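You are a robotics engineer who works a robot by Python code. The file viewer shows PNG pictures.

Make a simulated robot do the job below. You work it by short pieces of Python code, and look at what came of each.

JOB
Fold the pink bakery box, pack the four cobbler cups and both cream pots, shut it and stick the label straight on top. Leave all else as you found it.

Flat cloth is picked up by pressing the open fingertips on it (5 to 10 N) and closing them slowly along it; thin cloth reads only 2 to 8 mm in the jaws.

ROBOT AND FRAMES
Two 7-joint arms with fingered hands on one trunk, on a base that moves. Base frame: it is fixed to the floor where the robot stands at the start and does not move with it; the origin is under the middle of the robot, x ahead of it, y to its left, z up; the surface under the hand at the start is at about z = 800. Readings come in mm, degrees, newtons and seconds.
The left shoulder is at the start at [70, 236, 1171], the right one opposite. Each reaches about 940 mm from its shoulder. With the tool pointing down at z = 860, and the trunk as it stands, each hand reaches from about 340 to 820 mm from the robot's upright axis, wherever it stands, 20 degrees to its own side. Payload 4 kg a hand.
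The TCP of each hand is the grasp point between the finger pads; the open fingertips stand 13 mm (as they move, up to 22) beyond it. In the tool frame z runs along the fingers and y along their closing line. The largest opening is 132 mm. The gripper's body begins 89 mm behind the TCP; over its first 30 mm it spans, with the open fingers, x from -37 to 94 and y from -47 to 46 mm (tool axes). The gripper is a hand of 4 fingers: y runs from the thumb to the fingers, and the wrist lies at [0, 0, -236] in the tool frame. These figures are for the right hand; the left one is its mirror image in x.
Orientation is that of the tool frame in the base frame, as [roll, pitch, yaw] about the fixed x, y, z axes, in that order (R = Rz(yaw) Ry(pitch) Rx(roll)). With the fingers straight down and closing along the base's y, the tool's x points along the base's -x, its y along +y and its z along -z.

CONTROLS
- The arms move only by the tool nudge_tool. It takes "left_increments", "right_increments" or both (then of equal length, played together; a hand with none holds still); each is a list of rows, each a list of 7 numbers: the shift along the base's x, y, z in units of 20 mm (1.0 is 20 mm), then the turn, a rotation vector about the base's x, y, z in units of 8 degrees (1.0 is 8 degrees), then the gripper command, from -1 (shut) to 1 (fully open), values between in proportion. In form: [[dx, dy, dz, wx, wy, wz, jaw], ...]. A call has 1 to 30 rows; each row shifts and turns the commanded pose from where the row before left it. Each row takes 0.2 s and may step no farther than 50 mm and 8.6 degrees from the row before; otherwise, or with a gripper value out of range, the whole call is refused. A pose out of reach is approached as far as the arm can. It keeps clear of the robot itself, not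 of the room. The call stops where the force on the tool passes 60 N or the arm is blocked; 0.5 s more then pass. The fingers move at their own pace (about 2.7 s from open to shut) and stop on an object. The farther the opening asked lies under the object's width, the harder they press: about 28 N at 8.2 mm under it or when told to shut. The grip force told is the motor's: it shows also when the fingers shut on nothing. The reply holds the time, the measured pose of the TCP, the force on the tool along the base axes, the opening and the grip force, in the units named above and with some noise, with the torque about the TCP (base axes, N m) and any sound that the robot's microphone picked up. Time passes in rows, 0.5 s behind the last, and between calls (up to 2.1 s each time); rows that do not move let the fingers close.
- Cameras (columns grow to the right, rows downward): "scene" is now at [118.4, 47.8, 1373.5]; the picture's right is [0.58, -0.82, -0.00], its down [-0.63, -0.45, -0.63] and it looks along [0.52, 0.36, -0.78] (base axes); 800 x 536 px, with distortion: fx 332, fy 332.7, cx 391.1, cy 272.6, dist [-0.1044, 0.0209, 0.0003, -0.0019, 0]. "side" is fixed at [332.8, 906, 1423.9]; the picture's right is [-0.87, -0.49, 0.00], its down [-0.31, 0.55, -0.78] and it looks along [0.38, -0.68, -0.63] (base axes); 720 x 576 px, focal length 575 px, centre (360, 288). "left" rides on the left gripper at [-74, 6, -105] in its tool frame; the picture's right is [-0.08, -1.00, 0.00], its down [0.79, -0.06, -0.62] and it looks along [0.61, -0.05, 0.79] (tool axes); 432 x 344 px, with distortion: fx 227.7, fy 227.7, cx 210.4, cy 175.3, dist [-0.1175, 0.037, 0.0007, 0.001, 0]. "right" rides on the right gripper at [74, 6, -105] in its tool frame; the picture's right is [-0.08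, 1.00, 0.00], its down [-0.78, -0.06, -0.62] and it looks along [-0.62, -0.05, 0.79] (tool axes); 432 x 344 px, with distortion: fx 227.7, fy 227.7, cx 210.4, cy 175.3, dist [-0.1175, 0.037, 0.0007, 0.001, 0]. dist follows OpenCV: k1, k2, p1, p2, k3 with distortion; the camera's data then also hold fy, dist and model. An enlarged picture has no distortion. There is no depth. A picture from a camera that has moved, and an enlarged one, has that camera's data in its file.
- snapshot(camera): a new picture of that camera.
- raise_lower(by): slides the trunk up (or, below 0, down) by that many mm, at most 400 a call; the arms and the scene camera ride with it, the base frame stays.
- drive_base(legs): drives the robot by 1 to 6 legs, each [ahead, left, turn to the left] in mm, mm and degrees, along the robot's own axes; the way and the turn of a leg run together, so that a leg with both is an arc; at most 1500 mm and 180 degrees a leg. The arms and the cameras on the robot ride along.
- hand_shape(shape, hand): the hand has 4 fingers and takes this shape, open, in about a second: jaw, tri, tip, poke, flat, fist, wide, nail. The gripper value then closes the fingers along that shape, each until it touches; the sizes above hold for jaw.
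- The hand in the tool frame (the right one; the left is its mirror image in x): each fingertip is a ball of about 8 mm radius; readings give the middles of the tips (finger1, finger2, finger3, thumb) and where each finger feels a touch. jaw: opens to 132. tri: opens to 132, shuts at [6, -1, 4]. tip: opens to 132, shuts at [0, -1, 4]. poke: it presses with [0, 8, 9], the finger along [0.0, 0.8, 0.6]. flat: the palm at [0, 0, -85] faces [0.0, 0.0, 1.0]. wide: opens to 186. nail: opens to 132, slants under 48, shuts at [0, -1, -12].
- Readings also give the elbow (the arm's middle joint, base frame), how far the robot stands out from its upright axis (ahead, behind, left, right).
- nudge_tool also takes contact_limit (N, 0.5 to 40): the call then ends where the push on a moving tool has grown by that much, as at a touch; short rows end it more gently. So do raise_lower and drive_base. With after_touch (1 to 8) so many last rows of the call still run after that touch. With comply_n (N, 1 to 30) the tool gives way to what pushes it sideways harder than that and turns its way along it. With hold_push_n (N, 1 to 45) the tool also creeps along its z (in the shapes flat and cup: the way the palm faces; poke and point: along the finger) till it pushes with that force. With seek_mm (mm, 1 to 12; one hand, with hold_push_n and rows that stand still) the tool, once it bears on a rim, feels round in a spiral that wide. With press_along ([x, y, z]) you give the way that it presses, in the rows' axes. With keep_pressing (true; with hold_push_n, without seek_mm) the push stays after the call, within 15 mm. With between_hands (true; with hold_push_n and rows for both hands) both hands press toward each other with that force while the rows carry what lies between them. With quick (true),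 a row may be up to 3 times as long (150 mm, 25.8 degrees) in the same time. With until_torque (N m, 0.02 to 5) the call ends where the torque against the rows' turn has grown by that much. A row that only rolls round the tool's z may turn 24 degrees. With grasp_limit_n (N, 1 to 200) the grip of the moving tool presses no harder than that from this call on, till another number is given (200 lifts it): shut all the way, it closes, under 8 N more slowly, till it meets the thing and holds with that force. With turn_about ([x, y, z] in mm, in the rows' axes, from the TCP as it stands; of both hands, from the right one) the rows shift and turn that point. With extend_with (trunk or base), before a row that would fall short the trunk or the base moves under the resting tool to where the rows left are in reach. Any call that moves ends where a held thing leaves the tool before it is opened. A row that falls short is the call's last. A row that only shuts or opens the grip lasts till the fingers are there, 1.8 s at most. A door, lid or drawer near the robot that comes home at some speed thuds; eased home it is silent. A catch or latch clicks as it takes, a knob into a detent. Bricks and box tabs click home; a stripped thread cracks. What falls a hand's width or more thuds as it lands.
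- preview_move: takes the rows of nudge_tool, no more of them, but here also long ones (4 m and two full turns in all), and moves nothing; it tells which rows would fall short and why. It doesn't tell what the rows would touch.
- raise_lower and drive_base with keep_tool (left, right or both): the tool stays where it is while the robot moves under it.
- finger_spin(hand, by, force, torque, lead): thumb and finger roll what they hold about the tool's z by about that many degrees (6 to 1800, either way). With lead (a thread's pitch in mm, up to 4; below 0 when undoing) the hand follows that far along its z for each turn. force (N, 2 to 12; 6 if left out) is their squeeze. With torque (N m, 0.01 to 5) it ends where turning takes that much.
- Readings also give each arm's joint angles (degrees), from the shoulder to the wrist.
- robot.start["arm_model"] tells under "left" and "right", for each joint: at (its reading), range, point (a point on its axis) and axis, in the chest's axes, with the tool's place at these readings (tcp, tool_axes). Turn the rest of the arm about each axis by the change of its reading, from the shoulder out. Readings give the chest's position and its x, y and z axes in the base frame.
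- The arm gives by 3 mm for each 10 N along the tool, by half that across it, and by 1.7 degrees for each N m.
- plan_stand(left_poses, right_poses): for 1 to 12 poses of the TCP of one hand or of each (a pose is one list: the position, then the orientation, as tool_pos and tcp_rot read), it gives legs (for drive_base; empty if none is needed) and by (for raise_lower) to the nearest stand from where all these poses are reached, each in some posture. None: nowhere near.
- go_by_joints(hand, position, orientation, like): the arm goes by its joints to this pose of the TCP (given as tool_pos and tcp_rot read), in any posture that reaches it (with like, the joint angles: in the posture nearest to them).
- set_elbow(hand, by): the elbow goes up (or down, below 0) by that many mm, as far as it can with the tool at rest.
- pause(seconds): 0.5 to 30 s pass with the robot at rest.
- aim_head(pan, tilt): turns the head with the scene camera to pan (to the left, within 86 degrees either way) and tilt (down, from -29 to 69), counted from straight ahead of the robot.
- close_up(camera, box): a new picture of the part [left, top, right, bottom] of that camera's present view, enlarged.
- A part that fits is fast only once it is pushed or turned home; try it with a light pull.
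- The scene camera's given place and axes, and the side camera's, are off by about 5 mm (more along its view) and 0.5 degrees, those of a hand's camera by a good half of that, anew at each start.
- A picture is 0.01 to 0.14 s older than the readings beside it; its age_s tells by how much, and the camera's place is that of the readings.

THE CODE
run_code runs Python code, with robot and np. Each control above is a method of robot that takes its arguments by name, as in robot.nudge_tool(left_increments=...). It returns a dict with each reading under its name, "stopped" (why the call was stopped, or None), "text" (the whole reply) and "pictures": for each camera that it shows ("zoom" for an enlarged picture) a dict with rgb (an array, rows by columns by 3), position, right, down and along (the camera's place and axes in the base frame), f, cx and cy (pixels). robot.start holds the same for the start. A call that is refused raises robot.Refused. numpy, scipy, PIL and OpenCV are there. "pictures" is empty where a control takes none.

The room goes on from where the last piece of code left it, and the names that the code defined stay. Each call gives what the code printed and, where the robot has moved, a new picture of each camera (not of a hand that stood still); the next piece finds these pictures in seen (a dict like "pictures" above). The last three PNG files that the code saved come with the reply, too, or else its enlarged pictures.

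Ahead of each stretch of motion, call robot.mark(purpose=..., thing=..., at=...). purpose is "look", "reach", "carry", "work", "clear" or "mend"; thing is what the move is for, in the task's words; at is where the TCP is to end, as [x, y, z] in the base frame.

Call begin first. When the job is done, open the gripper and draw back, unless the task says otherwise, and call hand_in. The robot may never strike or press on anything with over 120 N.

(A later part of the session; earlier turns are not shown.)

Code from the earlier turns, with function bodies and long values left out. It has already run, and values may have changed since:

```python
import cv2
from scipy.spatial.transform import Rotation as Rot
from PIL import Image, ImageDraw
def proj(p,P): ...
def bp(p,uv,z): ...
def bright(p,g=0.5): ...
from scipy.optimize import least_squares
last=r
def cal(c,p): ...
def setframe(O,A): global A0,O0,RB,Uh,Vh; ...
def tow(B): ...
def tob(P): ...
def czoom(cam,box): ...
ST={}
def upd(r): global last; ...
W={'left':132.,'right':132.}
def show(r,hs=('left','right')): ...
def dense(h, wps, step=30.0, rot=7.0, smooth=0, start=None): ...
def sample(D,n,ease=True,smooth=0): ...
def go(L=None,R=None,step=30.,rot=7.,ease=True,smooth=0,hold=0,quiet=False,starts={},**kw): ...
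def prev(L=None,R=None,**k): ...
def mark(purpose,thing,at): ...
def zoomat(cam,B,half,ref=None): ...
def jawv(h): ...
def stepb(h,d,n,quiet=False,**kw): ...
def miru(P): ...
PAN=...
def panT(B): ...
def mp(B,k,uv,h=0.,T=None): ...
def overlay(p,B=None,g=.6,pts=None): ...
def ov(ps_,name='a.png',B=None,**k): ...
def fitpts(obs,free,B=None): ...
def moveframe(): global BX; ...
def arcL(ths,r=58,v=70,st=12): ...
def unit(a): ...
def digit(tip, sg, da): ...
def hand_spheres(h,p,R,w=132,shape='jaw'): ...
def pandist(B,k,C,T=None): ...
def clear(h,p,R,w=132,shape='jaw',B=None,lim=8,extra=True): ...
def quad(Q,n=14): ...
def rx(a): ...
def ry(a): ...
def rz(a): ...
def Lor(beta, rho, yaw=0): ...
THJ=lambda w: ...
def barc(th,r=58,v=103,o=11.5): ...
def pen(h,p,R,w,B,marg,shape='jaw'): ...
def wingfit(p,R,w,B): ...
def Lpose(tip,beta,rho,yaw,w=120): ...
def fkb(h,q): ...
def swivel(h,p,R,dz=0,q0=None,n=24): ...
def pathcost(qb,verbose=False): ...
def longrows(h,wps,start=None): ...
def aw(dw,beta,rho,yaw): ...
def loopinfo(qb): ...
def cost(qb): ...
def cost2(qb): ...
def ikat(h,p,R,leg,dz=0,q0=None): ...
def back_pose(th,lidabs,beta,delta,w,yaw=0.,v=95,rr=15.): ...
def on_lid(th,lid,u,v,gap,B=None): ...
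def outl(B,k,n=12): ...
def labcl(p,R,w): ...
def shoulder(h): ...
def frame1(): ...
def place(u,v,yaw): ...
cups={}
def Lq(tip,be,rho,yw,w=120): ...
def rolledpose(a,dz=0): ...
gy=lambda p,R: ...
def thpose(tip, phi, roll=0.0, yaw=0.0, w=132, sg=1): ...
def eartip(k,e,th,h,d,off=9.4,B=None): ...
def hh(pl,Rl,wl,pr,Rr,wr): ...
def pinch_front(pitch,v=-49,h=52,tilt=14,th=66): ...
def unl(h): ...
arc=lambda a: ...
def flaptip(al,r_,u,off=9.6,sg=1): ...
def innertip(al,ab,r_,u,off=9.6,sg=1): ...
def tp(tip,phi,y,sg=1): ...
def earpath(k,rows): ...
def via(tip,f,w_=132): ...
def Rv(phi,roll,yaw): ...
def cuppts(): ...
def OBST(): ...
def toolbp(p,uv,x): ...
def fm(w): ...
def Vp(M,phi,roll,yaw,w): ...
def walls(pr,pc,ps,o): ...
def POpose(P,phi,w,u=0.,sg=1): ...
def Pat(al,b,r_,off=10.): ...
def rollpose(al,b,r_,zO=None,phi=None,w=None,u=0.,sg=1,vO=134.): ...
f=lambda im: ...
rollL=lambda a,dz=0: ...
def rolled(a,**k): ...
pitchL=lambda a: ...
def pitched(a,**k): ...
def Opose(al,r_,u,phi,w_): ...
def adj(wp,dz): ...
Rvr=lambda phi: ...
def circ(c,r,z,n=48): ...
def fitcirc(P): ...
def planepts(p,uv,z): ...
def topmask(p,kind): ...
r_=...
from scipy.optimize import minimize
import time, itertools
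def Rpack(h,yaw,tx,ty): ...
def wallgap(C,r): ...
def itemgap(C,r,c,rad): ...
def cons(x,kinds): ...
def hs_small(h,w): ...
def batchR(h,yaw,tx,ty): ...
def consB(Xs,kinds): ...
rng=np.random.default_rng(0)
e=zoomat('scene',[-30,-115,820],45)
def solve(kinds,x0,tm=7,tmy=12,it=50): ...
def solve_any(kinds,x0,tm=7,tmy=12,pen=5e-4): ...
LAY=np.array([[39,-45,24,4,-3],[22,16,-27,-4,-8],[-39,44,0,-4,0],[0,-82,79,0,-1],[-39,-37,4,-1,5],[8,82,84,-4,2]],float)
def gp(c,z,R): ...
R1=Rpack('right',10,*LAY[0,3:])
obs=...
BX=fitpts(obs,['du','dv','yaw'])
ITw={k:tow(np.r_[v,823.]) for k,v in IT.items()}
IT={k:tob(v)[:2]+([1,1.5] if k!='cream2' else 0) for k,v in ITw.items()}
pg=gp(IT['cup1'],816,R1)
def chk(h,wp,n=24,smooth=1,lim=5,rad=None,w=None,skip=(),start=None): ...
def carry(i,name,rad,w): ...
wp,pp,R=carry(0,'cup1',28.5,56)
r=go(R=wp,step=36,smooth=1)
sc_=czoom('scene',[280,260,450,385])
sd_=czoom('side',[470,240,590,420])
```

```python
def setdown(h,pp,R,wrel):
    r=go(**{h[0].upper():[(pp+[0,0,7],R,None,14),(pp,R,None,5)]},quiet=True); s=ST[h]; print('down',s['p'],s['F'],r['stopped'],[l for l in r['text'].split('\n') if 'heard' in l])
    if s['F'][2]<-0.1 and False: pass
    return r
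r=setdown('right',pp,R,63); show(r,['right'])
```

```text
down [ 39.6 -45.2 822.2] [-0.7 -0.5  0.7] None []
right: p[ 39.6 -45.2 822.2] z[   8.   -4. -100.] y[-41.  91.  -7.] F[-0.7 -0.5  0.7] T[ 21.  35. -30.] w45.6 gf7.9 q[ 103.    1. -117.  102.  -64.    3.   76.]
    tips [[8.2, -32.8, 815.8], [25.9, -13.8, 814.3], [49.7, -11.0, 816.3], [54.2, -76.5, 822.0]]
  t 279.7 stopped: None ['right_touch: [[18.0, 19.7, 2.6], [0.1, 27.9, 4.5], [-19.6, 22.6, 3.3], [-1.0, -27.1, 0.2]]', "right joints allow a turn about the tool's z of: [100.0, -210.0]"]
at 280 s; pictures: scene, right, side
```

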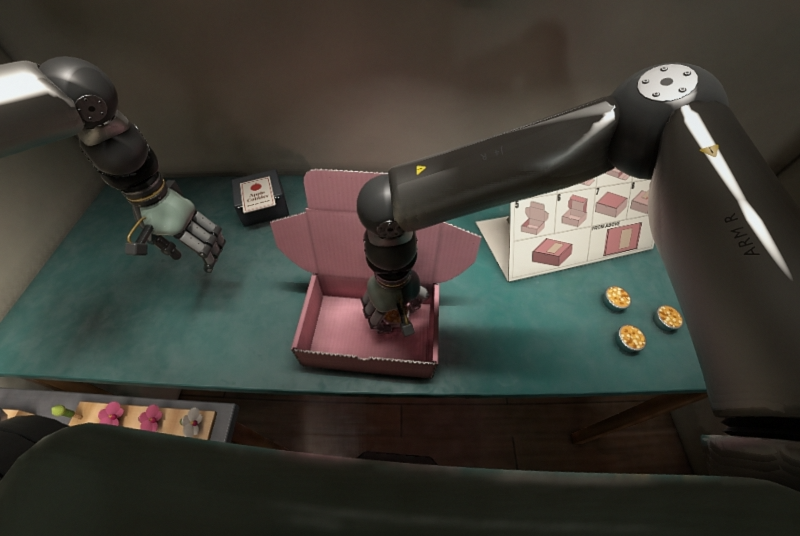

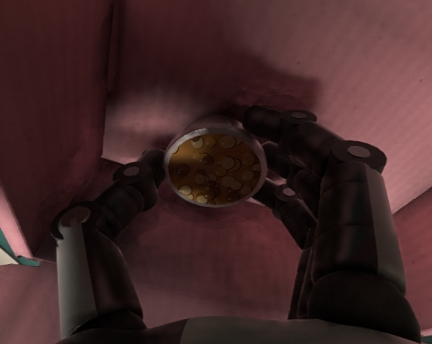

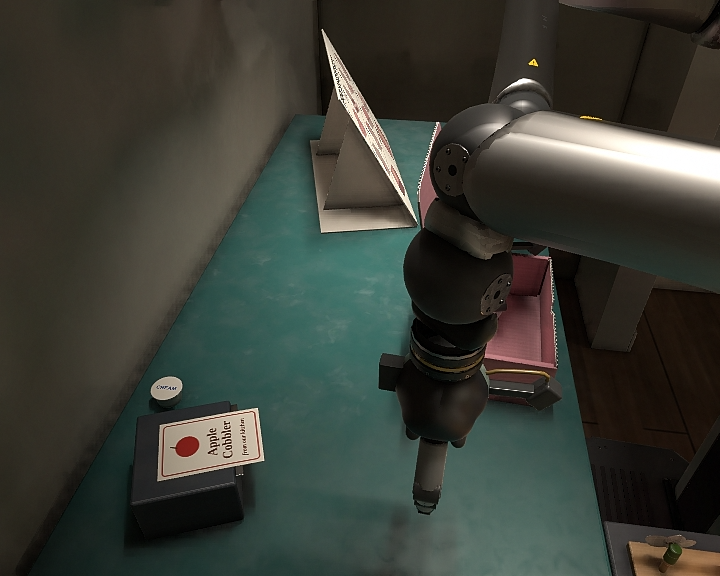

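```python
placed=[]
def release(h,w):
    W[h]=w; r=robot.nudge_tool(**{h+'_increments':[[0,0,0,0,0,0,jawv(h)]]}); upd(r); return r
def fetch(i,key,yaw,wo,zc=816.5,dry=False):
    R=Rpack('right',yaw,*LAY[i,3:]); pg=gp(IT[key],zc,R); p0=ST['right']['p']; w0=W['right']
    wp=[(p0+[0,0,30],None,w0,20),(np.array([p0[0],p0[1],912]),None,w0),(np.array([p0[0]*.7,min(p0[1]-50,-120),925]),None,w0+4),(np.array([pg[0]*.7,pg[1]*.8,910]),R,wo),(pg+[0,0,50],R,wo),(pg+[0,0,20],R,wo,22),(pg,R,wo,14)]
    return wp,pg,R
def grip(h,w,lim=8):
    W[h]=w; r=robot.nudge_tool(**{h+'_increments':[[0,0,0,0,0,0,jawv(h)]]},grasp_limit_n=lim); show(r,[h]); return r
def mv(key,pos): cups[key]=tow(np.r_[pos[:2],826.])
mv('cup1',[39.6,-45]); W['right']=64
wp,pg,R=fetch(1,'cup3',-10,78); chk('right',wp,n=30,skip=('cup1',),lim=3)
prev(R=wp,step=40,smooth=1)
mark('clear','first cobbler cup',ST['right']['p']+[0,0,90]); r=release('right',64); print(ST['right']['w'])
mark('reach','second cobbler cup',pg)
r=go(R=wp,step=40,smooth=1); print(pg)
```

```text
every row is in reach
right fingertips at the last pose, as now bent (base frame): [[630.0, -231.0, 815.0], [652.0, -219.0, 818.0], [675.0, -223.0, 821.0], [660.0, -287.0, 815.0]]
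64.0
right: p[  26.9 -529.3  819.1] z[ 15.   5. -99.] y[17. 98.  7.] F[ 0.  -0.3  0.9] T[  4. -22. -10.] w76.5 gf0.0 q[ 112.   84. -128.  113.  -66.   -6.   38.]
    tips [[12.9, -479.3, 815.1], [35.3, -483.4, 816.3], [58.0, -488.3, 820.7], [19.8, -576.1, 811.2]]
  t 286.3 stopped: None ["right joints allow a turn about the tool's z of: [130.0, -210.0]"]
[  25.2 -527.5  820.9]
at 286 s; pictures: scene, right, side
```

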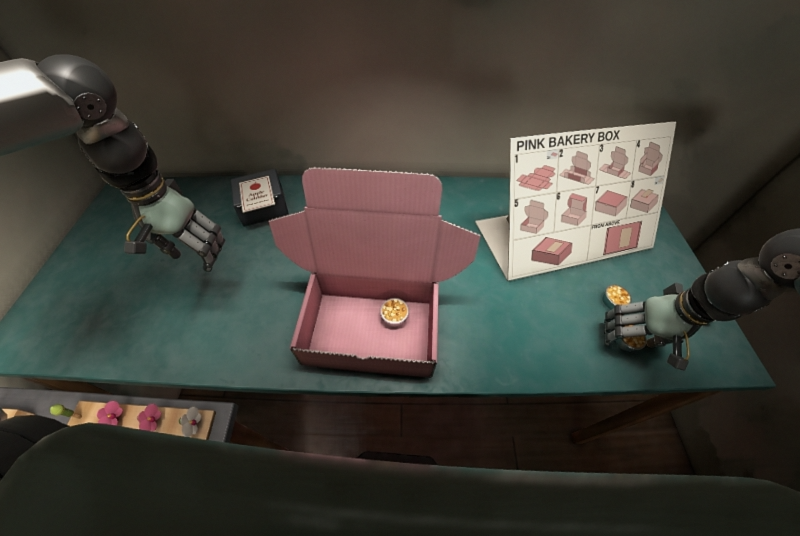

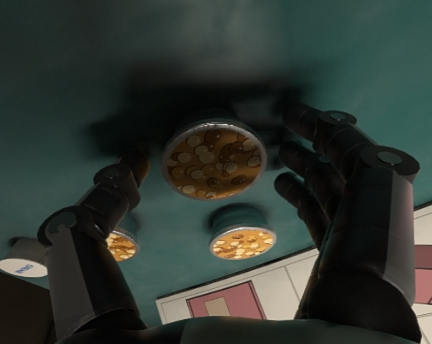

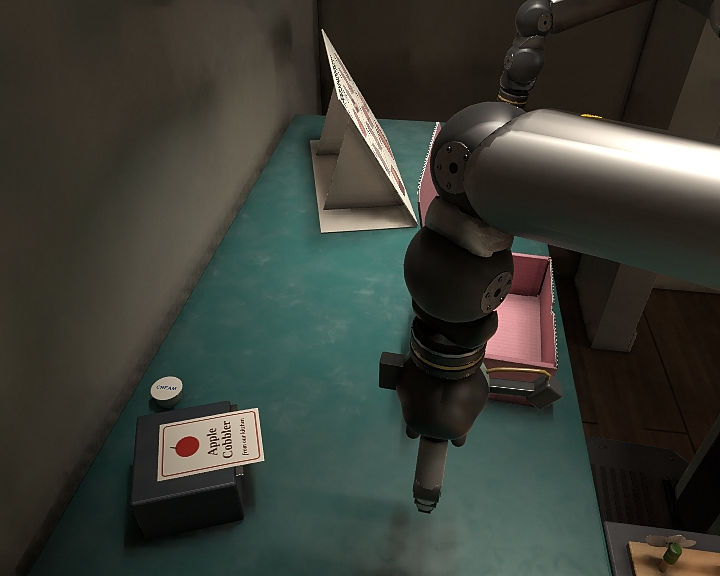

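```python
def seecup(c,kind='cup',z=826.):
    p=zoomat('scene',np.r_[c[:2],z],25); im=cv2.GaussianBlur(p['rgb'],(0,0),1.5).astype(int)
    m=((im[...,1]>im[...,2]+28)&(im[...,0]>70)) if kind=='cup' else ((im[...,1]>0.85*im[...,0])&(im[...,1]>100))
    m=cv2.morphologyEx(m.astype(np.uint8),cv2.MORPH_CLOSE,np.ones((21,21),np.uint8)); cs,_=cv2.findContours(m,cv2.RETR_EXTERNAL,cv2.CHAIN_APPROX_NONE); H,Wd=m.shape
    cs=[q for q in cs if cv2.contourArea(q)>3000]; q=min(cs,key=lambda q:np.linalg.norm(q[:,0].mean(0)-[Wd/2,H/2]))
    c_,r_,e=fitcirc(tob(planepts(p,cv2.convexHull(q)[:,0],z))); print('seen',c_.round(1),round(2*r_,1),round(e,2)); return c_
seecup([39,-45])
r=grip('right',25)
wp,pp,R=carry(1,'cup3',28.5,56); pp[2]+=ST['right']['p'][2]-pg[2]+.5
chk('right',wp,rad=28.5,w=56,skip=('cup3','table'))
mark('carry','second cobbler cup',pp)
r=go(R=wp,step=40,smooth=1); print(pp)
```

```text
seen [ 41.3 -44.8] 50.9 0.05
right: p[  26.7 -529.5  818.8] z[ 15.   5. -99.] y[17. 98.  7.] F[-0.5  0.4  0.7] T[ 22.   4. -30.] w46.3 gf8.1 q[ 112.   84. -128.  113.  -66.   -6.   38.]
    tips [[9.2, -497.2, 813.2], [32.8, -494.7, 816.0], [54.3, -506.4, 819.8], [21.4, -562.1, 813.5]]
  t 287.8 stopped: None ['left_mean force: [-0.12, -0.16, -0.18]', 'right_mean force: [-0.15, 0.19, -0.07]', 'right_touch: [[17.5, 22.7, 2.6], [-0.5, 28.6, 3.0], [-17.3, 21.9, 0.9], [0.2, -25.7, 2.1]]', "right joints allow a turn about the tool's z of: [130.0, -210.0]"]
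right: p[  11.  -402.4  920.1] z[ 15.   4. -99.] y[21. 97.  7.] F[-0.7 -0.8  0.9] T[ 45. -24.  40.] w28.9 gf7.7 q[ 117.   73. -114.  133.  -80.    0.   72.]
    tips [[-5.8, -376.9, 913.9], [16.7, -379.5, 917.6], [38.4, -386.1, 920.4], [5.7, -424.0, 915.8]]
  t 289.8 stopped: stopped in row 8 (right hand): the held thing left the tool; the commanded pose is now the measured one ["right joints allow a turn about the tool's z of: [100.0, -240.0]", 'heard: thud', 'stopped in row 8 (right hand): the held thing left the tool; the commanded pose is now the measured one']
[ 21.3  16.  821.5]
at 290 s; pictures: scene, right, side, 543_zoom.png
```

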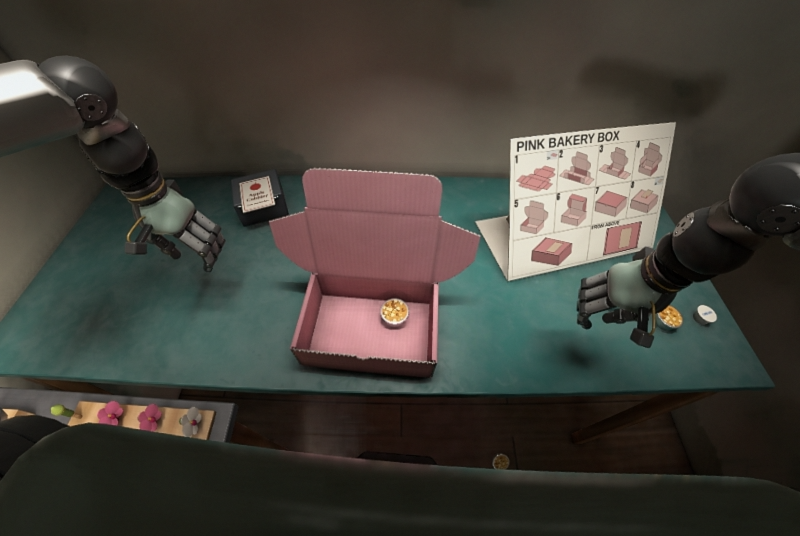

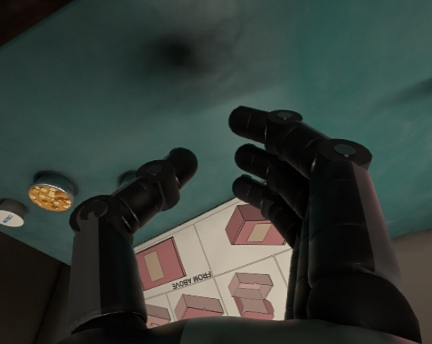

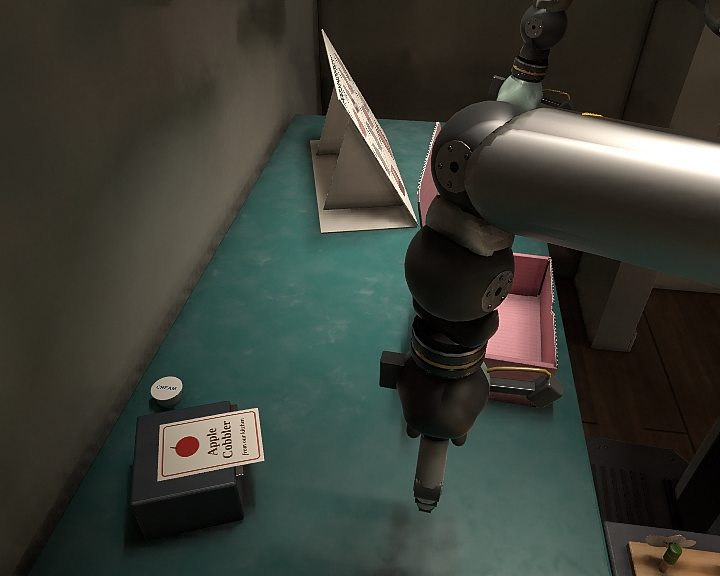

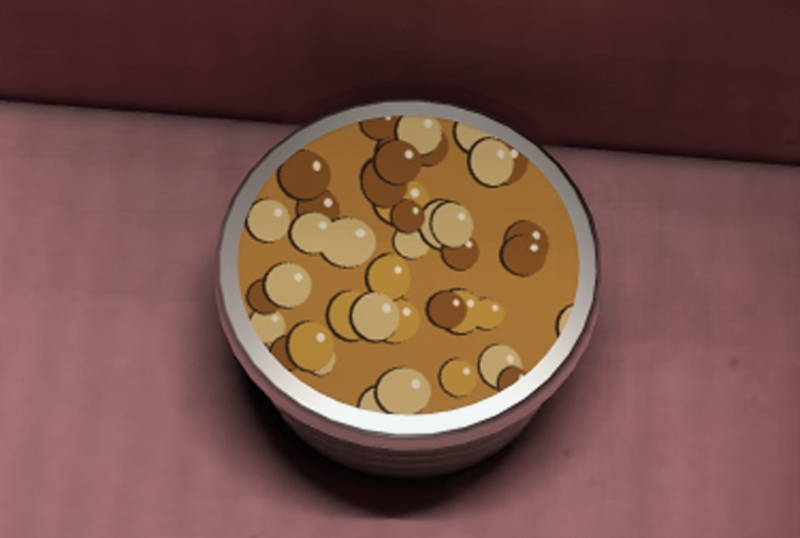

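```python
p0_=cal('scene',robot.snapshot(camera='scene')['pictures']['scene'])
a=czoom('scene',[471,441,531,481]); b=czoom('scene',[330,370,700,520])
Image.fromarray(np.hstack([bright(a,.45),bright(b,.4)])).save('a.png')
Image.fromarray(bright(p0_,.4)).save('b.png')
for z in (0,24,100): print(z,tob(bp(p0_,(501,461),z)),bp(p0_,(501,461),z))
s_=cal('side',robot.snapshot(camera='side')['pictures']['side']); print(proj(s_,bp(p0_,(501,461),20)))
c=czoom('side',[530,100,720,400]); Image.fromarray(bright(c,.4)).save('c.png')
```

```text
0 [-117.6 -476.5    0. ] [ 503.3 -245.     0. ]
24 [-120.4 -469.6   24. ] [ 498.6 -239.1   24. ]
100 [-129.4 -447.5  100. ] [ 483.6 -220.7  100. ]
[[499.9 424.9]]
at 291 s; pictures: a.png, b.png, c.png
```

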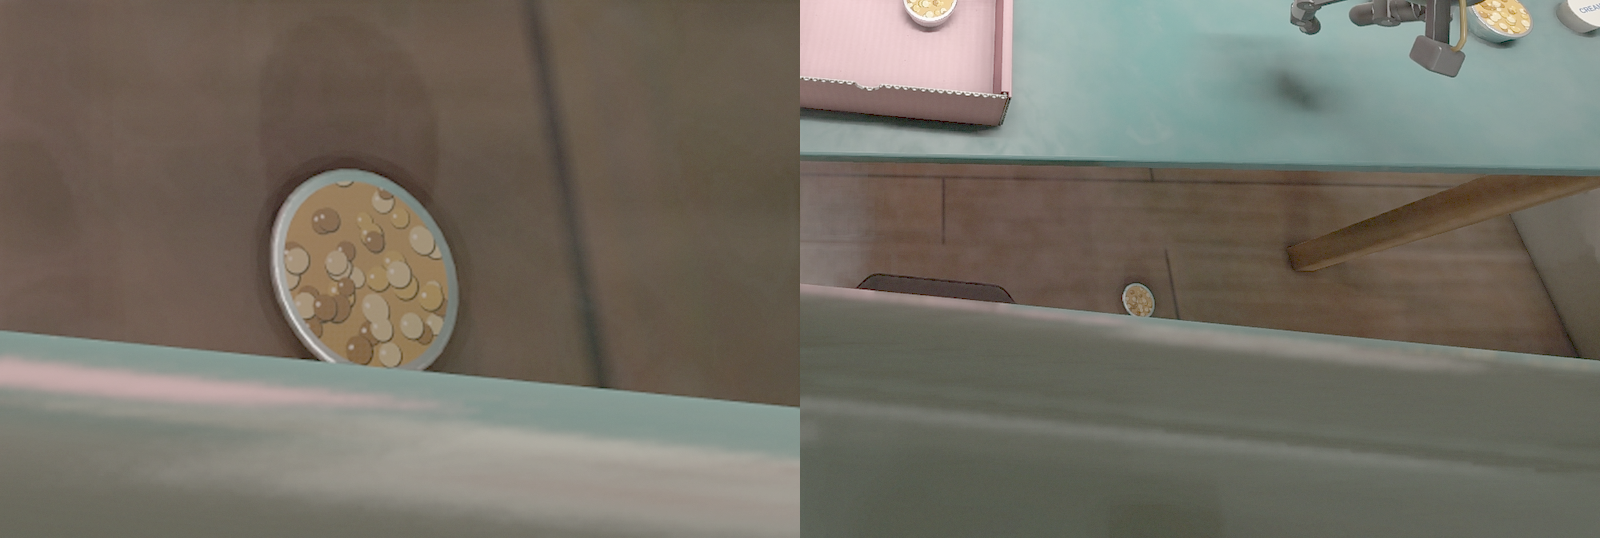

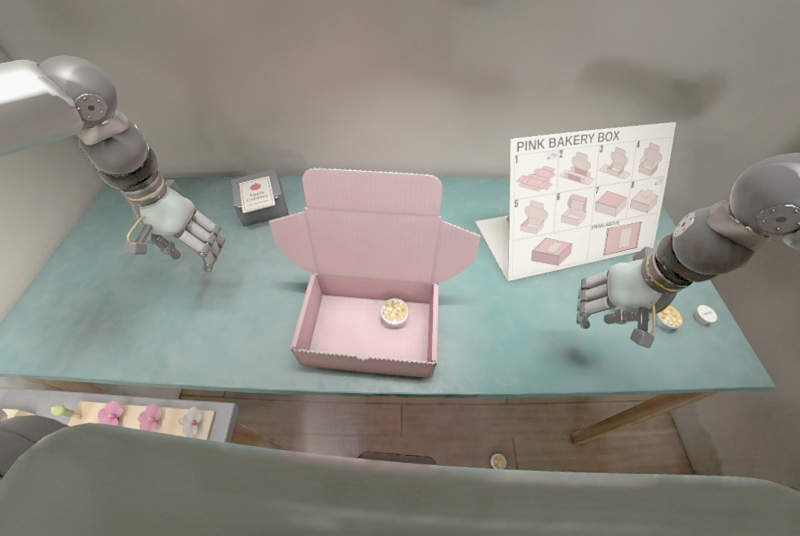

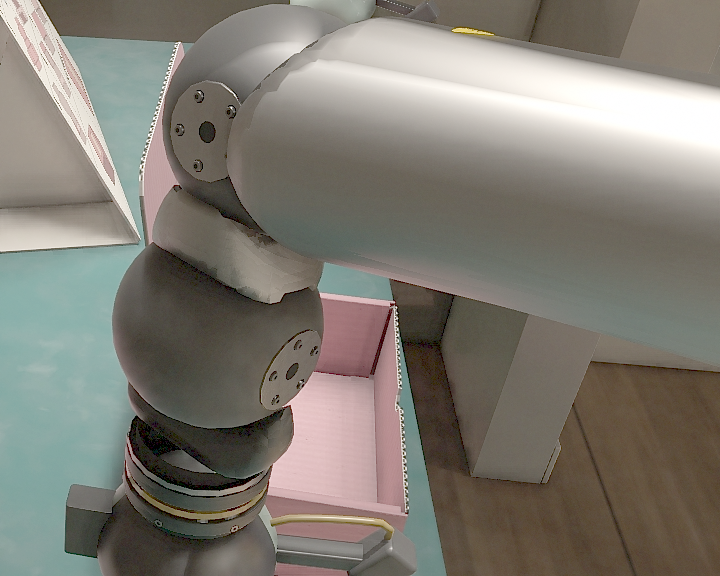

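```python
def solve_fix(kinds,x0,fixed,tb,pen=5e-4,it=80):
    b=[]
    for i,(k,h) in enumerate(kinds):
        if i<len(fixed): b+=[(v-1e-3,v+1e-3) for v in fixed[i]]
        else: b+=[(-60,60),(-100,100),(-125,86) if h=='left' else (-50,125),tb[k][0],tb[k][1]]
    b+=[(-60,30)]; x0=np.clip(x0,*np.array(b).T); wt=np.r_[np.tile([0,0,0,1,.5],len(kinds)),0]*pen
    n0=sum(7+2*i for i in range(len(fixed))); cf=lambda X:consB(X,kinds)[:,n0:]
    def jac(x): Y=cf(np.vstack([x,x+.05*np.eye(len(x))])); return ((Y[1:]-Y[0])/.05).T
    g=np.zeros(len(x0)); g[-1]=-1
    s=minimize(lambda x:(-x[-1]+wt@x**2)*20,x0,jac=lambda x:(g+2*wt*x)*20,method='SLSQP',bounds=b,constraints={'type':'ineq','fun':lambda x:cf(x[None])[0],'jac':jac},options=dict(maxiter=it))
    return s.x[-1]+min(0,cf(s.x[None]).min()),s.x
tb={'c':[(0,3),(-1,1)],'p':[(-3,3),(-2,2)]}
fixed=[[40.5,-44.5,24,4,-3]]
res4=[]; t_=time.time(); K0=[('c','right'),('c','right'),('c','right'),('p','right'),('c','right'),('p','left')]
while time.time()-t_<70:
    o=[0]+list(1+rng.permutation(5)) if rng.random()<.6 else list(range(6))
    X=LAY[o]+rng.normal(0,1,(6,5))*[8,8,20,0,0]*rng.choice([.3,1,2]); K_=[K0[i] for i in o]
    m,x=solve_fix(K_,np.r_[X.ravel(),-5],fixed,tb); res4.append((m,K_,x))
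res4.sort(key=lambda a:-a[0]); print(len(res4))
for m,K_,x in res4[:12]: print(round(m,1),[k[0]+k[1][0] for k in K_],x[:-1].reshape(-1,5).round(0).astype(int).tolist())
a=czoom('scene',[471,441,531,481]); Image.fromarray(bright(a,.45)).save('a.png')
```

```text
62
4.8 ['cr', 'cr', 'cr', 'pr', 'cr', 'pl'] [[41, -44, 24, 4, -3], [18, 19, -21, 0, -1], [-39, 41, 0, 0, 1], [3, -82, 81, 1, 1], [-35, -46, -27, 2, 1], [7, 81, 86, -2, 2]]
4.7 ['cr', 'cr', 'cr', 'pr', 'cr', 'pl'] [[41, -45, 24, 4, -3], [21, 19, -21, 0, -1], [-36, 41, 0, 0, 0], [3, -82, 81, 0, 2], [-39, -39, 1, 1, 1], [9, 81, 86, -3, 2]]
4.7 ['cr', 'cr', 'cr', 'pr', 'cr', 'pl'] [[41, -45, 24, 4, -3], [20, 18, -21, 0, -1], [-36, 41, 0, 0, -1], [-4, -82, 84, 0, 2], [-39, -39, 0, 1, 1], [8, 82, 84, -3, 2]]
4.7 ['cr', 'cr', 'cr', 'pr', 'cr', 'pl'] [[41, -45, 24, 4, -3], [21, 19, -21, 0, -1], [-36, 41, 0, 0, 0], [2, -81, 73, 0, 0], [-39, -39, 1, 1, 1], [9, 81, 86, -3, 2]]
4.7 ['cr', 'cr', 'cr', 'pr', 'cr', 'pl'] [[41, -45, 24, 4, -3], [21, 19, -21, 0, -1], [-36, 41, 0, 0, 0], [2, -81, 75, 0, 0], [-39, -39, 1, 1, 1], [9, 81, 86, -3, 2]]
4.7 ['cr', 'cr', 'cr', 'pr', 'cr', 'pl'] [[41, -45, 24, 4, -3], [20, 18, -21, 0, -1], [-36, 41, 0, 0, 0], [3, -82, 80, 0, 0], [-39, -39, 0, 1, 1], [7, 81, 86, -2, 2]]
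4.7 ['cr', 'cr', 'cr', 'pr', 'cr', 'pl'] [[41, -45, 24, 4, -3], [20, 18, -21, 0, -1], [-36, 41, 0, 0, 0], [-1, -82, 83, 0, 1], [-39, -39, 0, 1, 1], [7, 81, 86, -2, 2]]
4.7 ['cr', 'cr', 'cr', 'pr', 'cr', 'pl'] [[41, -45, 24, 4, -3], [20, 19, -21, 0, -1], [-36, 41, 0, 0, 0], [4, -82, 81, 0, 0], [-39, -39, 1, 1, 1], [8, 81, 86, -3, 2]]
4.7 ['cr', 'cr', 'cr', 'pr', 'cr', 'pl'] [[41, -45, 24, 4, -3], [20, 18, -21, 0, -1], [-36, 41, 0, 0, 0], [-3, -82, 83, 0, 0], [-39, -39, 0, 1, 1], [7, 81, 86, -2, 2]]
4.7 ['cr', 'cr', 'cr', 'pr', 'cr', 'pl'] [[41, -45, 24, 4, -3], [20, 18, -21, 0, -1], [-36, 41, 0, 0, 0], [3, -81, 78, 0, 0], [-39, -39, 0, 1, 1], [7, 81, 86, -2, 2]]
4.7 ['cr', 'cr', 'cr', 'pr', 'cr', 'pl'] [[41, -45, 24, 4, -3], [20, 18, -21, 0, -1], [-36, 41, 0, 0, 0], [0, -82, 73, 0, 0], [-39, -39, 0, 1, 1], [7, 81, 86, -2, 2]]
4.7 ['cr', 'cr', 'cr', 'pr', 'cr', 'pl'] [[41, -45, 24, 4, -3], [20, 18, -21, 0, -1], [-36, 41, 0, 0, 0], [-1, -81, 74, 0, 0], [-39, -39, 0, 1, 1], [7, 81, 86, -2, 2]]
at 291 s; pictures: a.png
```

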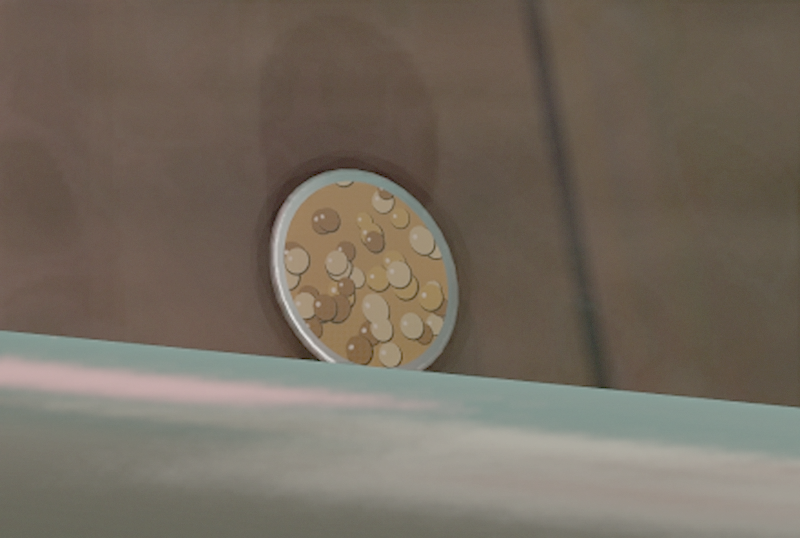

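```python
h_=topmask(a,'cup'); h_=h_[h_[:,1]<345]; c,r_,e=fitcirc(tob(planepts(a,h_,24.))); print('floor cup',c,2*r_,e); floorw=tow(np.r_[c,24.])
cups['cup3']=floorw.copy()
LAY=np.array([[41,-45,24,4,-3],[20,18,-21,1,0],[-36,41,0,1,0],[2,-81,78,0,0],[-39,-39,0,1,0],[7,81,86,-2,2]],float)
R=Rpack('right',-15,*LAY[1,3:]); pg=gp(IT['cup2'],813,R)
wp=[(pg+[-20,25,75],R,70),(pg+[0,0,45],R,78),(pg+[0,0,18],R,78,22),(pg,R,78,12)]
chk('right',wp,lim=3); prev(R=wp,smooth=1)
mark('reach','next cobbler cup',pg)
r=go(R=wp,step=34,smooth=1); print(pg)
r=grip('right',30,8)
mark('carry','next cobbler cup',gp(LAY[1],816,R))
r=go(R=[(ST['right']['p']+[0,0,14],None,None)],step=7,ease=False)
```

```text
Traceback (most recent call last):
  File "code174", line 1, in <module>
    h_=topmask(a,'cup'); h_=h_[h_[:,1]<345]; c,r_,e=fitcirc(tob(planepts(a,h_,24.))); print('floor cup',c,2*r_,e); floorw=tow(np.r_[c,24.])
  File "code151", line 12, in topmask
    cs=[c for c in cs if cv2.contourArea(c)>2000]; c=min(cs,key=lambda c:np.linalg.norm(c[:,0].mean(0)-[Wd/2,H/2])); hull=cv2.convexHull(c)[:,0]
                                                     ~~~^^^^^^^^^^^^^^^^^^^^^^^^^^^^^^^^^^^^^^^^^^^^^^^^^^^^^^^^^^^
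ValueError: min() iterable argument is empty
at 291 s; pictures: none, as the robot has not moved
```

```python
c,r_,e=fitcirc(tob(planepts(a,[[345,169],[295,187],[271,245],[283,310],[320,358],[458,290],[440,225],[395,180],[445,348]],24.))); print('floor cup',c,2*r_,e); floorw=tow(np.r_[c,24.])
cups['cup3']=floorw.copy()
LAY=np.array([[41,-45,24,4,-3],[20,18,-21,1,0],[-36,41,0,1,0],[2,-81,78,0,0],[-39,-39,0,1,0],[7,81,86,-2,2]],float)
R=Rpack('right',-15,*LAY[1,3:]); pg=gp(IT['cup2'],813.5,R)
wp=[(pg+[-20,25,75],R,70),(pg+[0,0,45],R,78),(pg+[0,0,18],R,78,22),(pg,R,78,12)]
chk('right',wp,lim=3); prev(R=wp,smooth=1)
mark('reach','next cobbler cup',pg)
r=go(R=wp,step=34,smooth=1); print(pg)
```

```text
floor cup [-124.3 -460.2] 58.698680156143105 0.25115726655127957
every row is in reach
right fingertips at the last pose, as now bent (base frame): [[723.0, -201.0, 813.0], [746.0, -201.0, 813.0], [769.0, -200.0, 813.0], [747.0, -243.0, 816.0]]
right: p[ 122.8 -524.7  820. ] z[  -0.   -2. -100.] y[25. 97. -2.] F[ 1.  -0.1 -0.2] T[-43. -39. -30.] w77.0 gf0.1 q[ 105.   59. -124.   88.  -69.    7.   44.]
    tips [[112.0, -474.3, 813.5], [134.8, -480.6, 812.9], [157.9, -485.4, 812.7], [110.7, -571.4, 816.6]]
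  t 293.3 stopped: None ["right joints allow a turn about the tool's z of: [130.0, -220.0]"]
[ 121.2 -525.2  818. ]
at 293 s; pictures: scene, right, side
```

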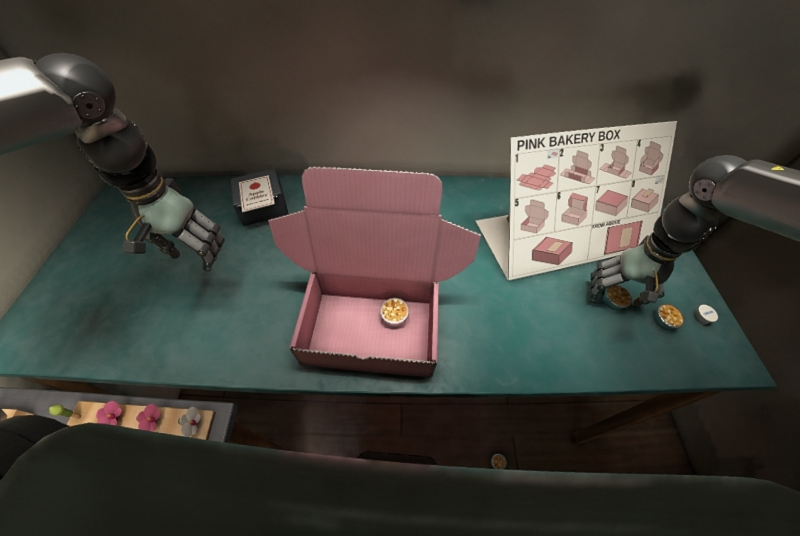

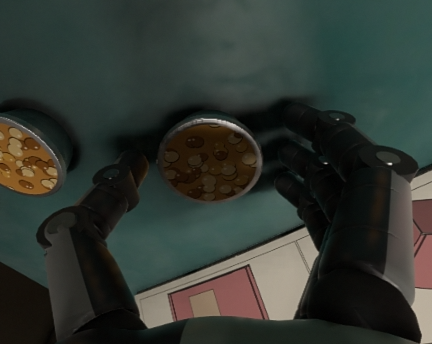

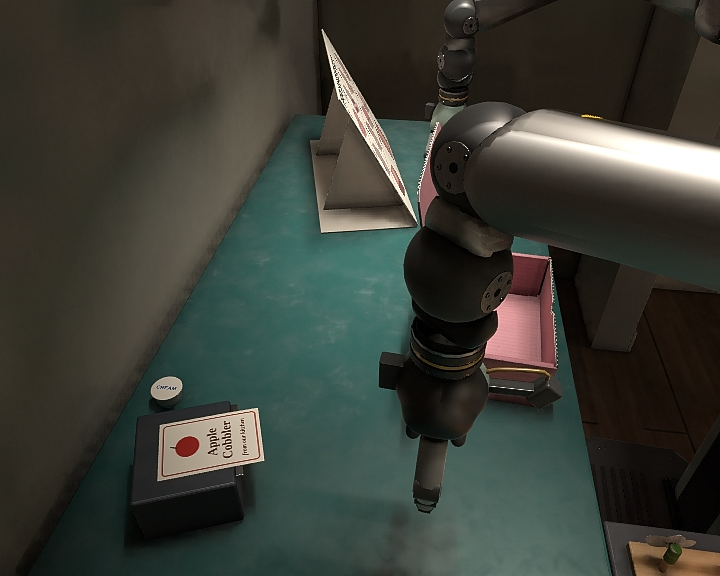

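```python
r=grip('right',30,8); zpick=ST['right']['p'][2]
mark('carry','next cobbler cup',gp(LAY[1],816,R))
r=go(R=[(ST['right']['p']+[0,0,14],None,None)],step=7,ease=False,hold=2)
```

```text
right: p[ 122.5 -524.5  819.9] z[  -0.   -2. -100.] y[25. 97. -2.] F[ 0.1  0.4 -0.2] T[-22.  -4.  10.] w46.9 gf7.5 q[ 105.   59. -124.   88.  -69.    7.   44.]
    tips [[108.2, -490.2, 814.4], [131.2, -490.8, 814.8], [151.9, -504.0, 814.6], [114.6, -556.8, 817.7]]
  t 294.8 stopped: None ['left_mean force: [0.12, 0.2, 0.27]', 'right_mean force: [0.16, 0.13, -0.13]', 'right_touch: [[18.9, 24.7, 3.2], [1.0, 29.5, 3.7], -, [-0.2, -25.4, -0.6]]', "right joints allow a turn about the tool's z of: [130.0, -220.0]"]
right: p[ 121.8 -523.8  833.5] z[  -0.   -2. -100.] y[25. 97. -2.] F[-0.1  0.2 -0.6] T[12.  7. 30.] w45.5 gf7.7 q[ 106.   60. -124.   89.  -71.    7.   44.]
    tips [[107.5, -489.4, 828.0], [130.5, -490.2, 826.9], [151.6, -504.5, 828.2], [113.5, -556.2, 830.4]]
  t 295.8 stopped: None ['left_mean force: [-0.25, -0.07, -0.44]', 'right_mean force: [0.08, 0.06, -0.31]', 'right_touch: [[19.2, 24.3, 3.2], [1.3, 28.7, 4.1], [-18.1, 20.8, 2.5], [-0.2, -25.9, 1.5]]', "right joints allow a turn about the tool's z of: [130.0, -220.0]"]
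at 296 s; pictures: scene, right, side
```

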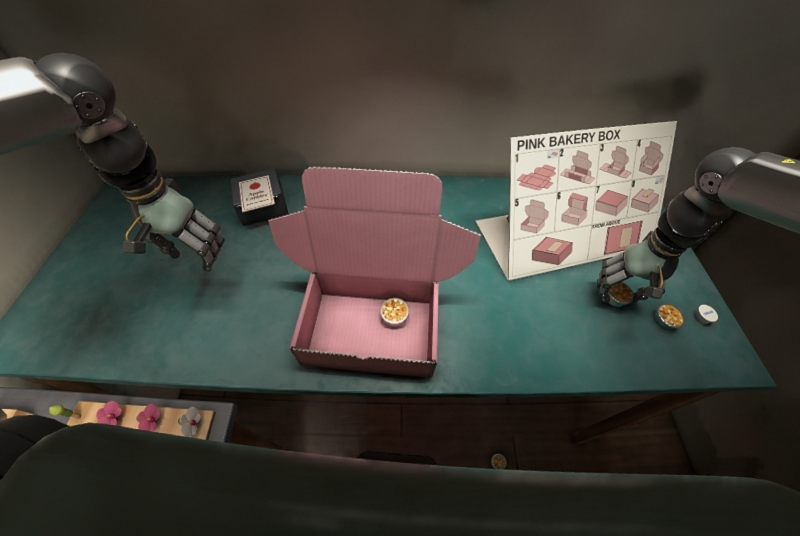

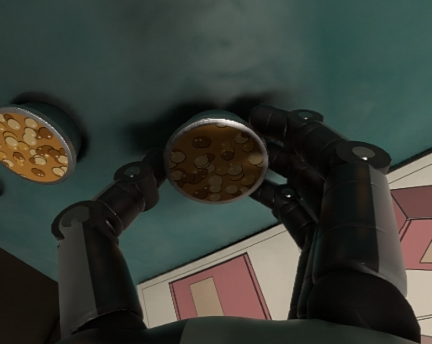

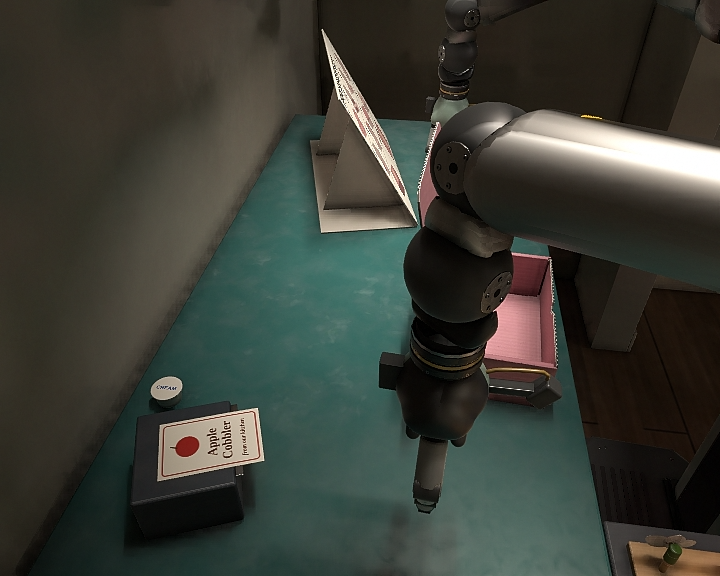

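```python
def inhand(h='right',rad=25.5,kind='cup',save=None):
    p=czoom(h,[140,85,290,205]); im=cv2.GaussianBlur(p['rgb'],(0,0),1.2).astype(float)+1
    m=((im[...,1]/im[...,2]>1.25)&(im[...,0]/im[...,2]>1.5)&(im[...,0]>22)) if kind=='cup' else (im.sum(2)>0.7*np.median(im[im.shape[0]//2-30:im.shape[0]//2+30,im.shape[1]//2-30:im.shape[1]//2+30].sum(2)))
    m=cv2.morphologyEx(m.astype(np.uint8),cv2.MORPH_OPEN,np.ones((3,3),np.uint8)); m=cv2.morphologyEx(m,cv2.MORPH_CLOSE,np.ones((19,19),np.uint8))
    cs,_=cv2.findContours(m,cv2.RETR_EXTERNAL,cv2.CHAIN_APPROX_NONE); q=max(cs,key=cv2.contourArea); hull=cv2.convexHull(q)[:,0].astype(float)
    D=np.outer((hull[:,0]-p['cx'])/p['f'],p['right'])+np.outer((hull[:,1]-p['cy'])/p['f'],p['down'])+np.array(p['along']); D=D@RB; o=tob(p['position']); s=ST[h]
    def res(x):
        n=Rot.from_rotvec([x[3],x[4],0]).apply([0,0,1]); t=((x[:3]-o)@n)/(D@n); return np.linalg.norm(o+D*t[:,None]-x[:3],axis=1)-rad
    x=least_squares(res,np.r_[s['p']+[0,0,3],0,0],loss='soft_l1',f_scale=.3).x
    print('top centre rel TCP',(x[:3]-s['p']).round(1),'in tool',(s['R'].T@(x[:3]-s['p'])).round(1),'tilt',np.degrees(x[3:]).round(1),'res',np.abs(res(x)).mean().round(2))
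    if save:
        im=np.ascontiguousarray(bright(p,.5)); cv2.polylines(im,[hull.astype(np.int32)],True,(0,255,0),1); Image.fromarray(im).save(save)
    return x
x=inhand(save='a.png')
```

```text
top centre rel TCP [-2.1  5.   7.3] in tool [ 3.3  4.2 -7.4] tilt [-2.8  1.8] res 0.67
at 296 s; pictures: a.png
```

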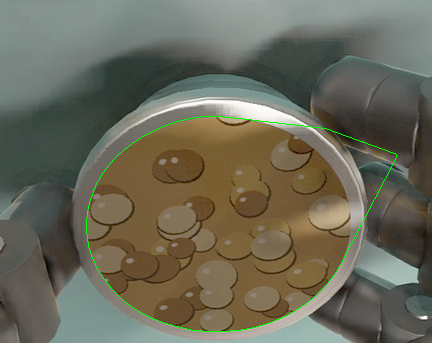

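```python
def tcen(h):
    t=np.array([a for a in last[h+'_touch'] if a is not None and not isinstance(a,str)],float); return t
print(last['right_touch'])
def carry(i,zpick,off=(0,0)):
    R=Rpack('right',*LAY[i,2:]); pp=np.r_[LAY[i,:2],zpick+2.7]-np.r_[(R@np.r_[off,0])[:2],0]; p0=ST['right']['p']
    wp=[(np.array([p0[0]*.85,p0[1]+35,max(p0[2]+18,856)]),None,None,24),(np.array([25,-330,868]),None,None),(np.array([20,-225,922]),None,None),(np.array([pp[0]*.7,min(pp[1]-25,-105),932]),R,None),(pp+[0,0,108],R,None),(pp+[0,0,75],R,None,25),(pp+[0,0,32],R,None,20)]
    return wp,pp,R
wp,pp,R=carry(1,zpick,(1,1.3)); chk('right',wp,rad=28.5,w=56,skip=('cup2','table'))
r=go(R=wp,step=32,smooth=1); print(pp)
```

```text
[[19.2, 24.3, 3.2], [1.3, 28.7, 4.1], [-18.1, 20.8, 2.5], [-0.2, -25.9, 1.5]]
right: p[ 19.3  15.9 851.9] z[  -1.   -2. -100.] y[36. 93. -2.] F[-0.1  0.2  0.9] T[-13.  25. -10.] w44.0 gf8.3 q[ 105.   -6. -113.   95.  -65.   13.  123.]
    tips [[7.3, 48.9, 847.5], [31.6, 45.9, 845.5], [51.1, 31.7, 846.5], [7.5, -13.3, 849.3]]
  t 301.6 stopped: None ['right_touch: [[18.4, 22.5, 2.8], [0.6, 28.4, 3.8], -, [1.4, -25.0, 1.9]]', "right joints allow a turn about the tool's z of: [50.0, -170.0]"]
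[ 20.5  16.4 822.6]
at 302 s; pictures: scene, right, side
```

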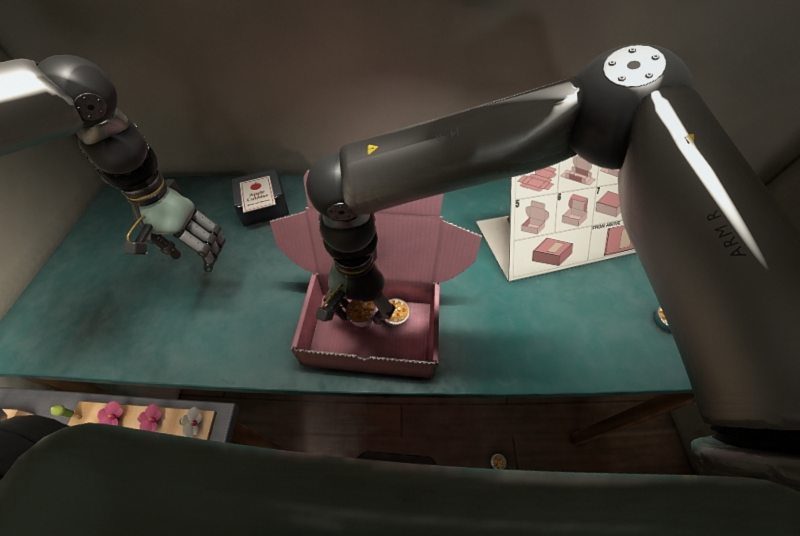

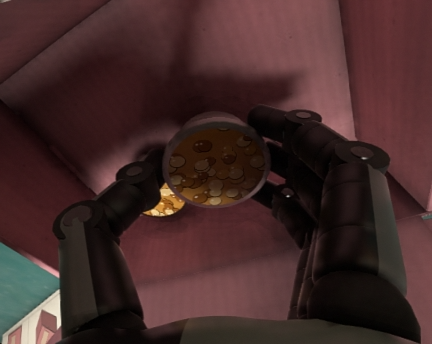

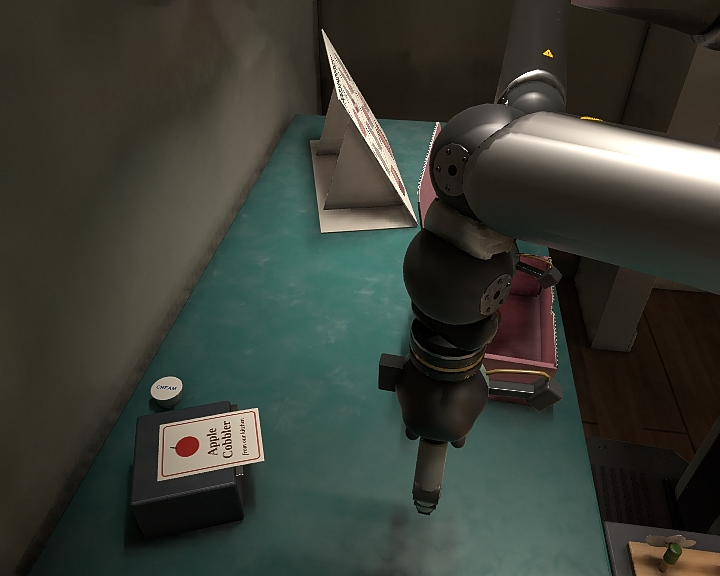

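```python
r=setdown('right',pp+[0,0.5,-1.5],R,63); show(r,['right'])
```

```text
down [ 21.1  17.5 823.7] [-0.1  0.1 -0.1] None []
right: p[ 21.1  17.5 823.7] z[  -1.   -2. -100.] y[36. 93. -2.] F[-0.1  0.1 -0.1] T[-10.   3. -10.] w44.0 gf7.8 q[ 102.   -7. -115.   93.  -64.   11.  122.]
    tips [[9.1, 50.4, 819.3], [33.4, 47.4, 817.3], [52.9, 33.3, 818.3], [9.4, -11.7, 821.1]]
  t 302.8 stopped: None ['right_touch: [[18.3, 23.3, 3.2], [0.5, 27.9, 4.6], -, [0.6, -25.0, 1.2]]', "right joints allow a turn about the tool's z of: [60.0, -150.0]"]
at 303 s; pictures: scene, right, side
```

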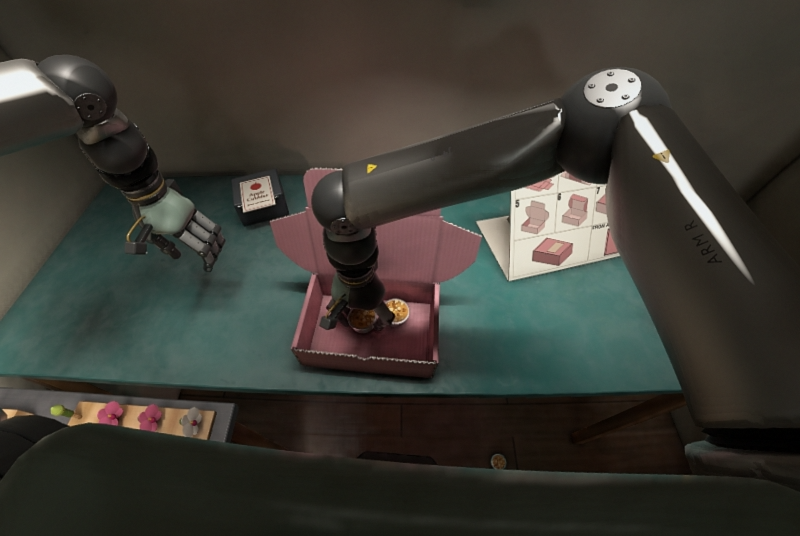

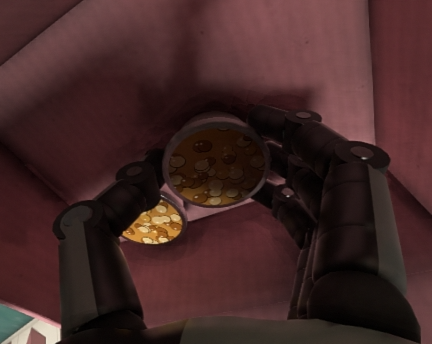

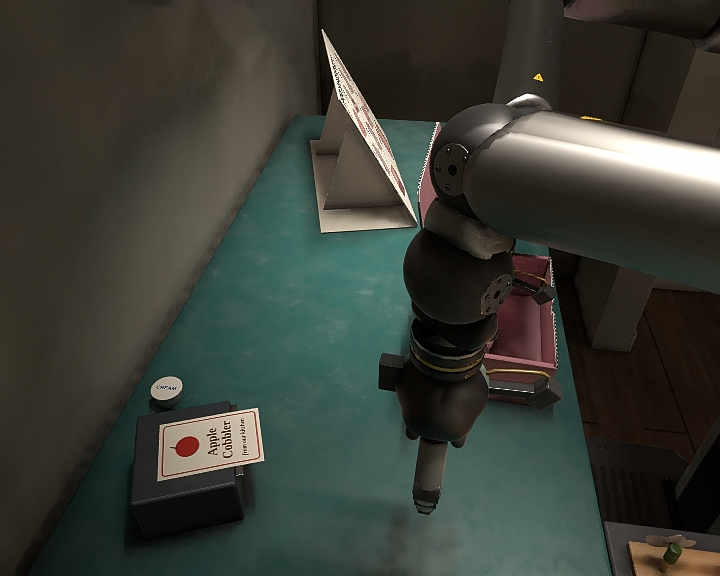

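```python
r=stepb('right',[0,0,-4],2); mv('cup2',[21,18.5]); W['right']=64
wp,pg,R=fetch(2,'cup4',-25,78,zc=815.5); chk('right',wp,n=30,skip=('cup2',),lim=3)
mark('clear','cobbler cup',ST['right']['p']+[0,0,90]); r=release('right',64); print(ST['right']['w'])
mark('reach','last cobbler cup on the table',pg)
r=go(R=wp,step=42,smooth=1); print(pg)
c2=seecup([21,18.5]); c1=seecup([41,-45])
```

```text
right: p[ 22.9  18.3 819.6] z[  -1.   -2. -100.] y[36. 93. -2.] F[-0.1 -0.7 -0.7] T[-19.   6. -10.] w44.0 gf7.8 q[ 101.   -8. -115.   92.  -64.   10.  122.]
    tips [[11.0, 51.3, 815.2], [35.2, 48.2, 813.2], [54.7, 34.0, 814.2], [11.2, -10.9, 817.0]]
  t 303.5 stopped: None ['right_touch: [[17.4, 23.4, 3.2], [1.4, 28.1, 4.7], -, [0.6, -25.9, 2.2]]', "right joints allow a turn about the tool's z of: [60.0, -150.0]"]
(0, [23.0, 18.0, 820.0], ['back:f-23p 1i'])
(1, [23.0, 18.0, 832.0], ['back:f-23p 1i', 'lid:f-23p 1i'])
63.6
right: p[  78.8 -633.1  820. ] z[  -1.   -2. -100.] y[42. 91. -2.] F[-0.5 -0.4  0.3] T[25. 13.  0.] w76.7 gf0.0 q[ 107.   70. -127.   82.  -70.    8.   37.]
    tips [[76.3, -581.7, 813.6], [97.9, -591.6, 814.4], [118.2, -600.6, 814.4], [59.2, -676.4, 816.7]]
  t 310.6 stopped: None ["right joints allow a turn about the tool's z of: [140.0, -210.0]"]
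[  80.5 -632.5  820. ]
seen [20.5 19.6] 50.9 0.04
seen [ 41.3 -44.8] 50.9 0.05
at 311 s; pictures: scene, right, side, 568_zoom.png, 570_zoom.png
```

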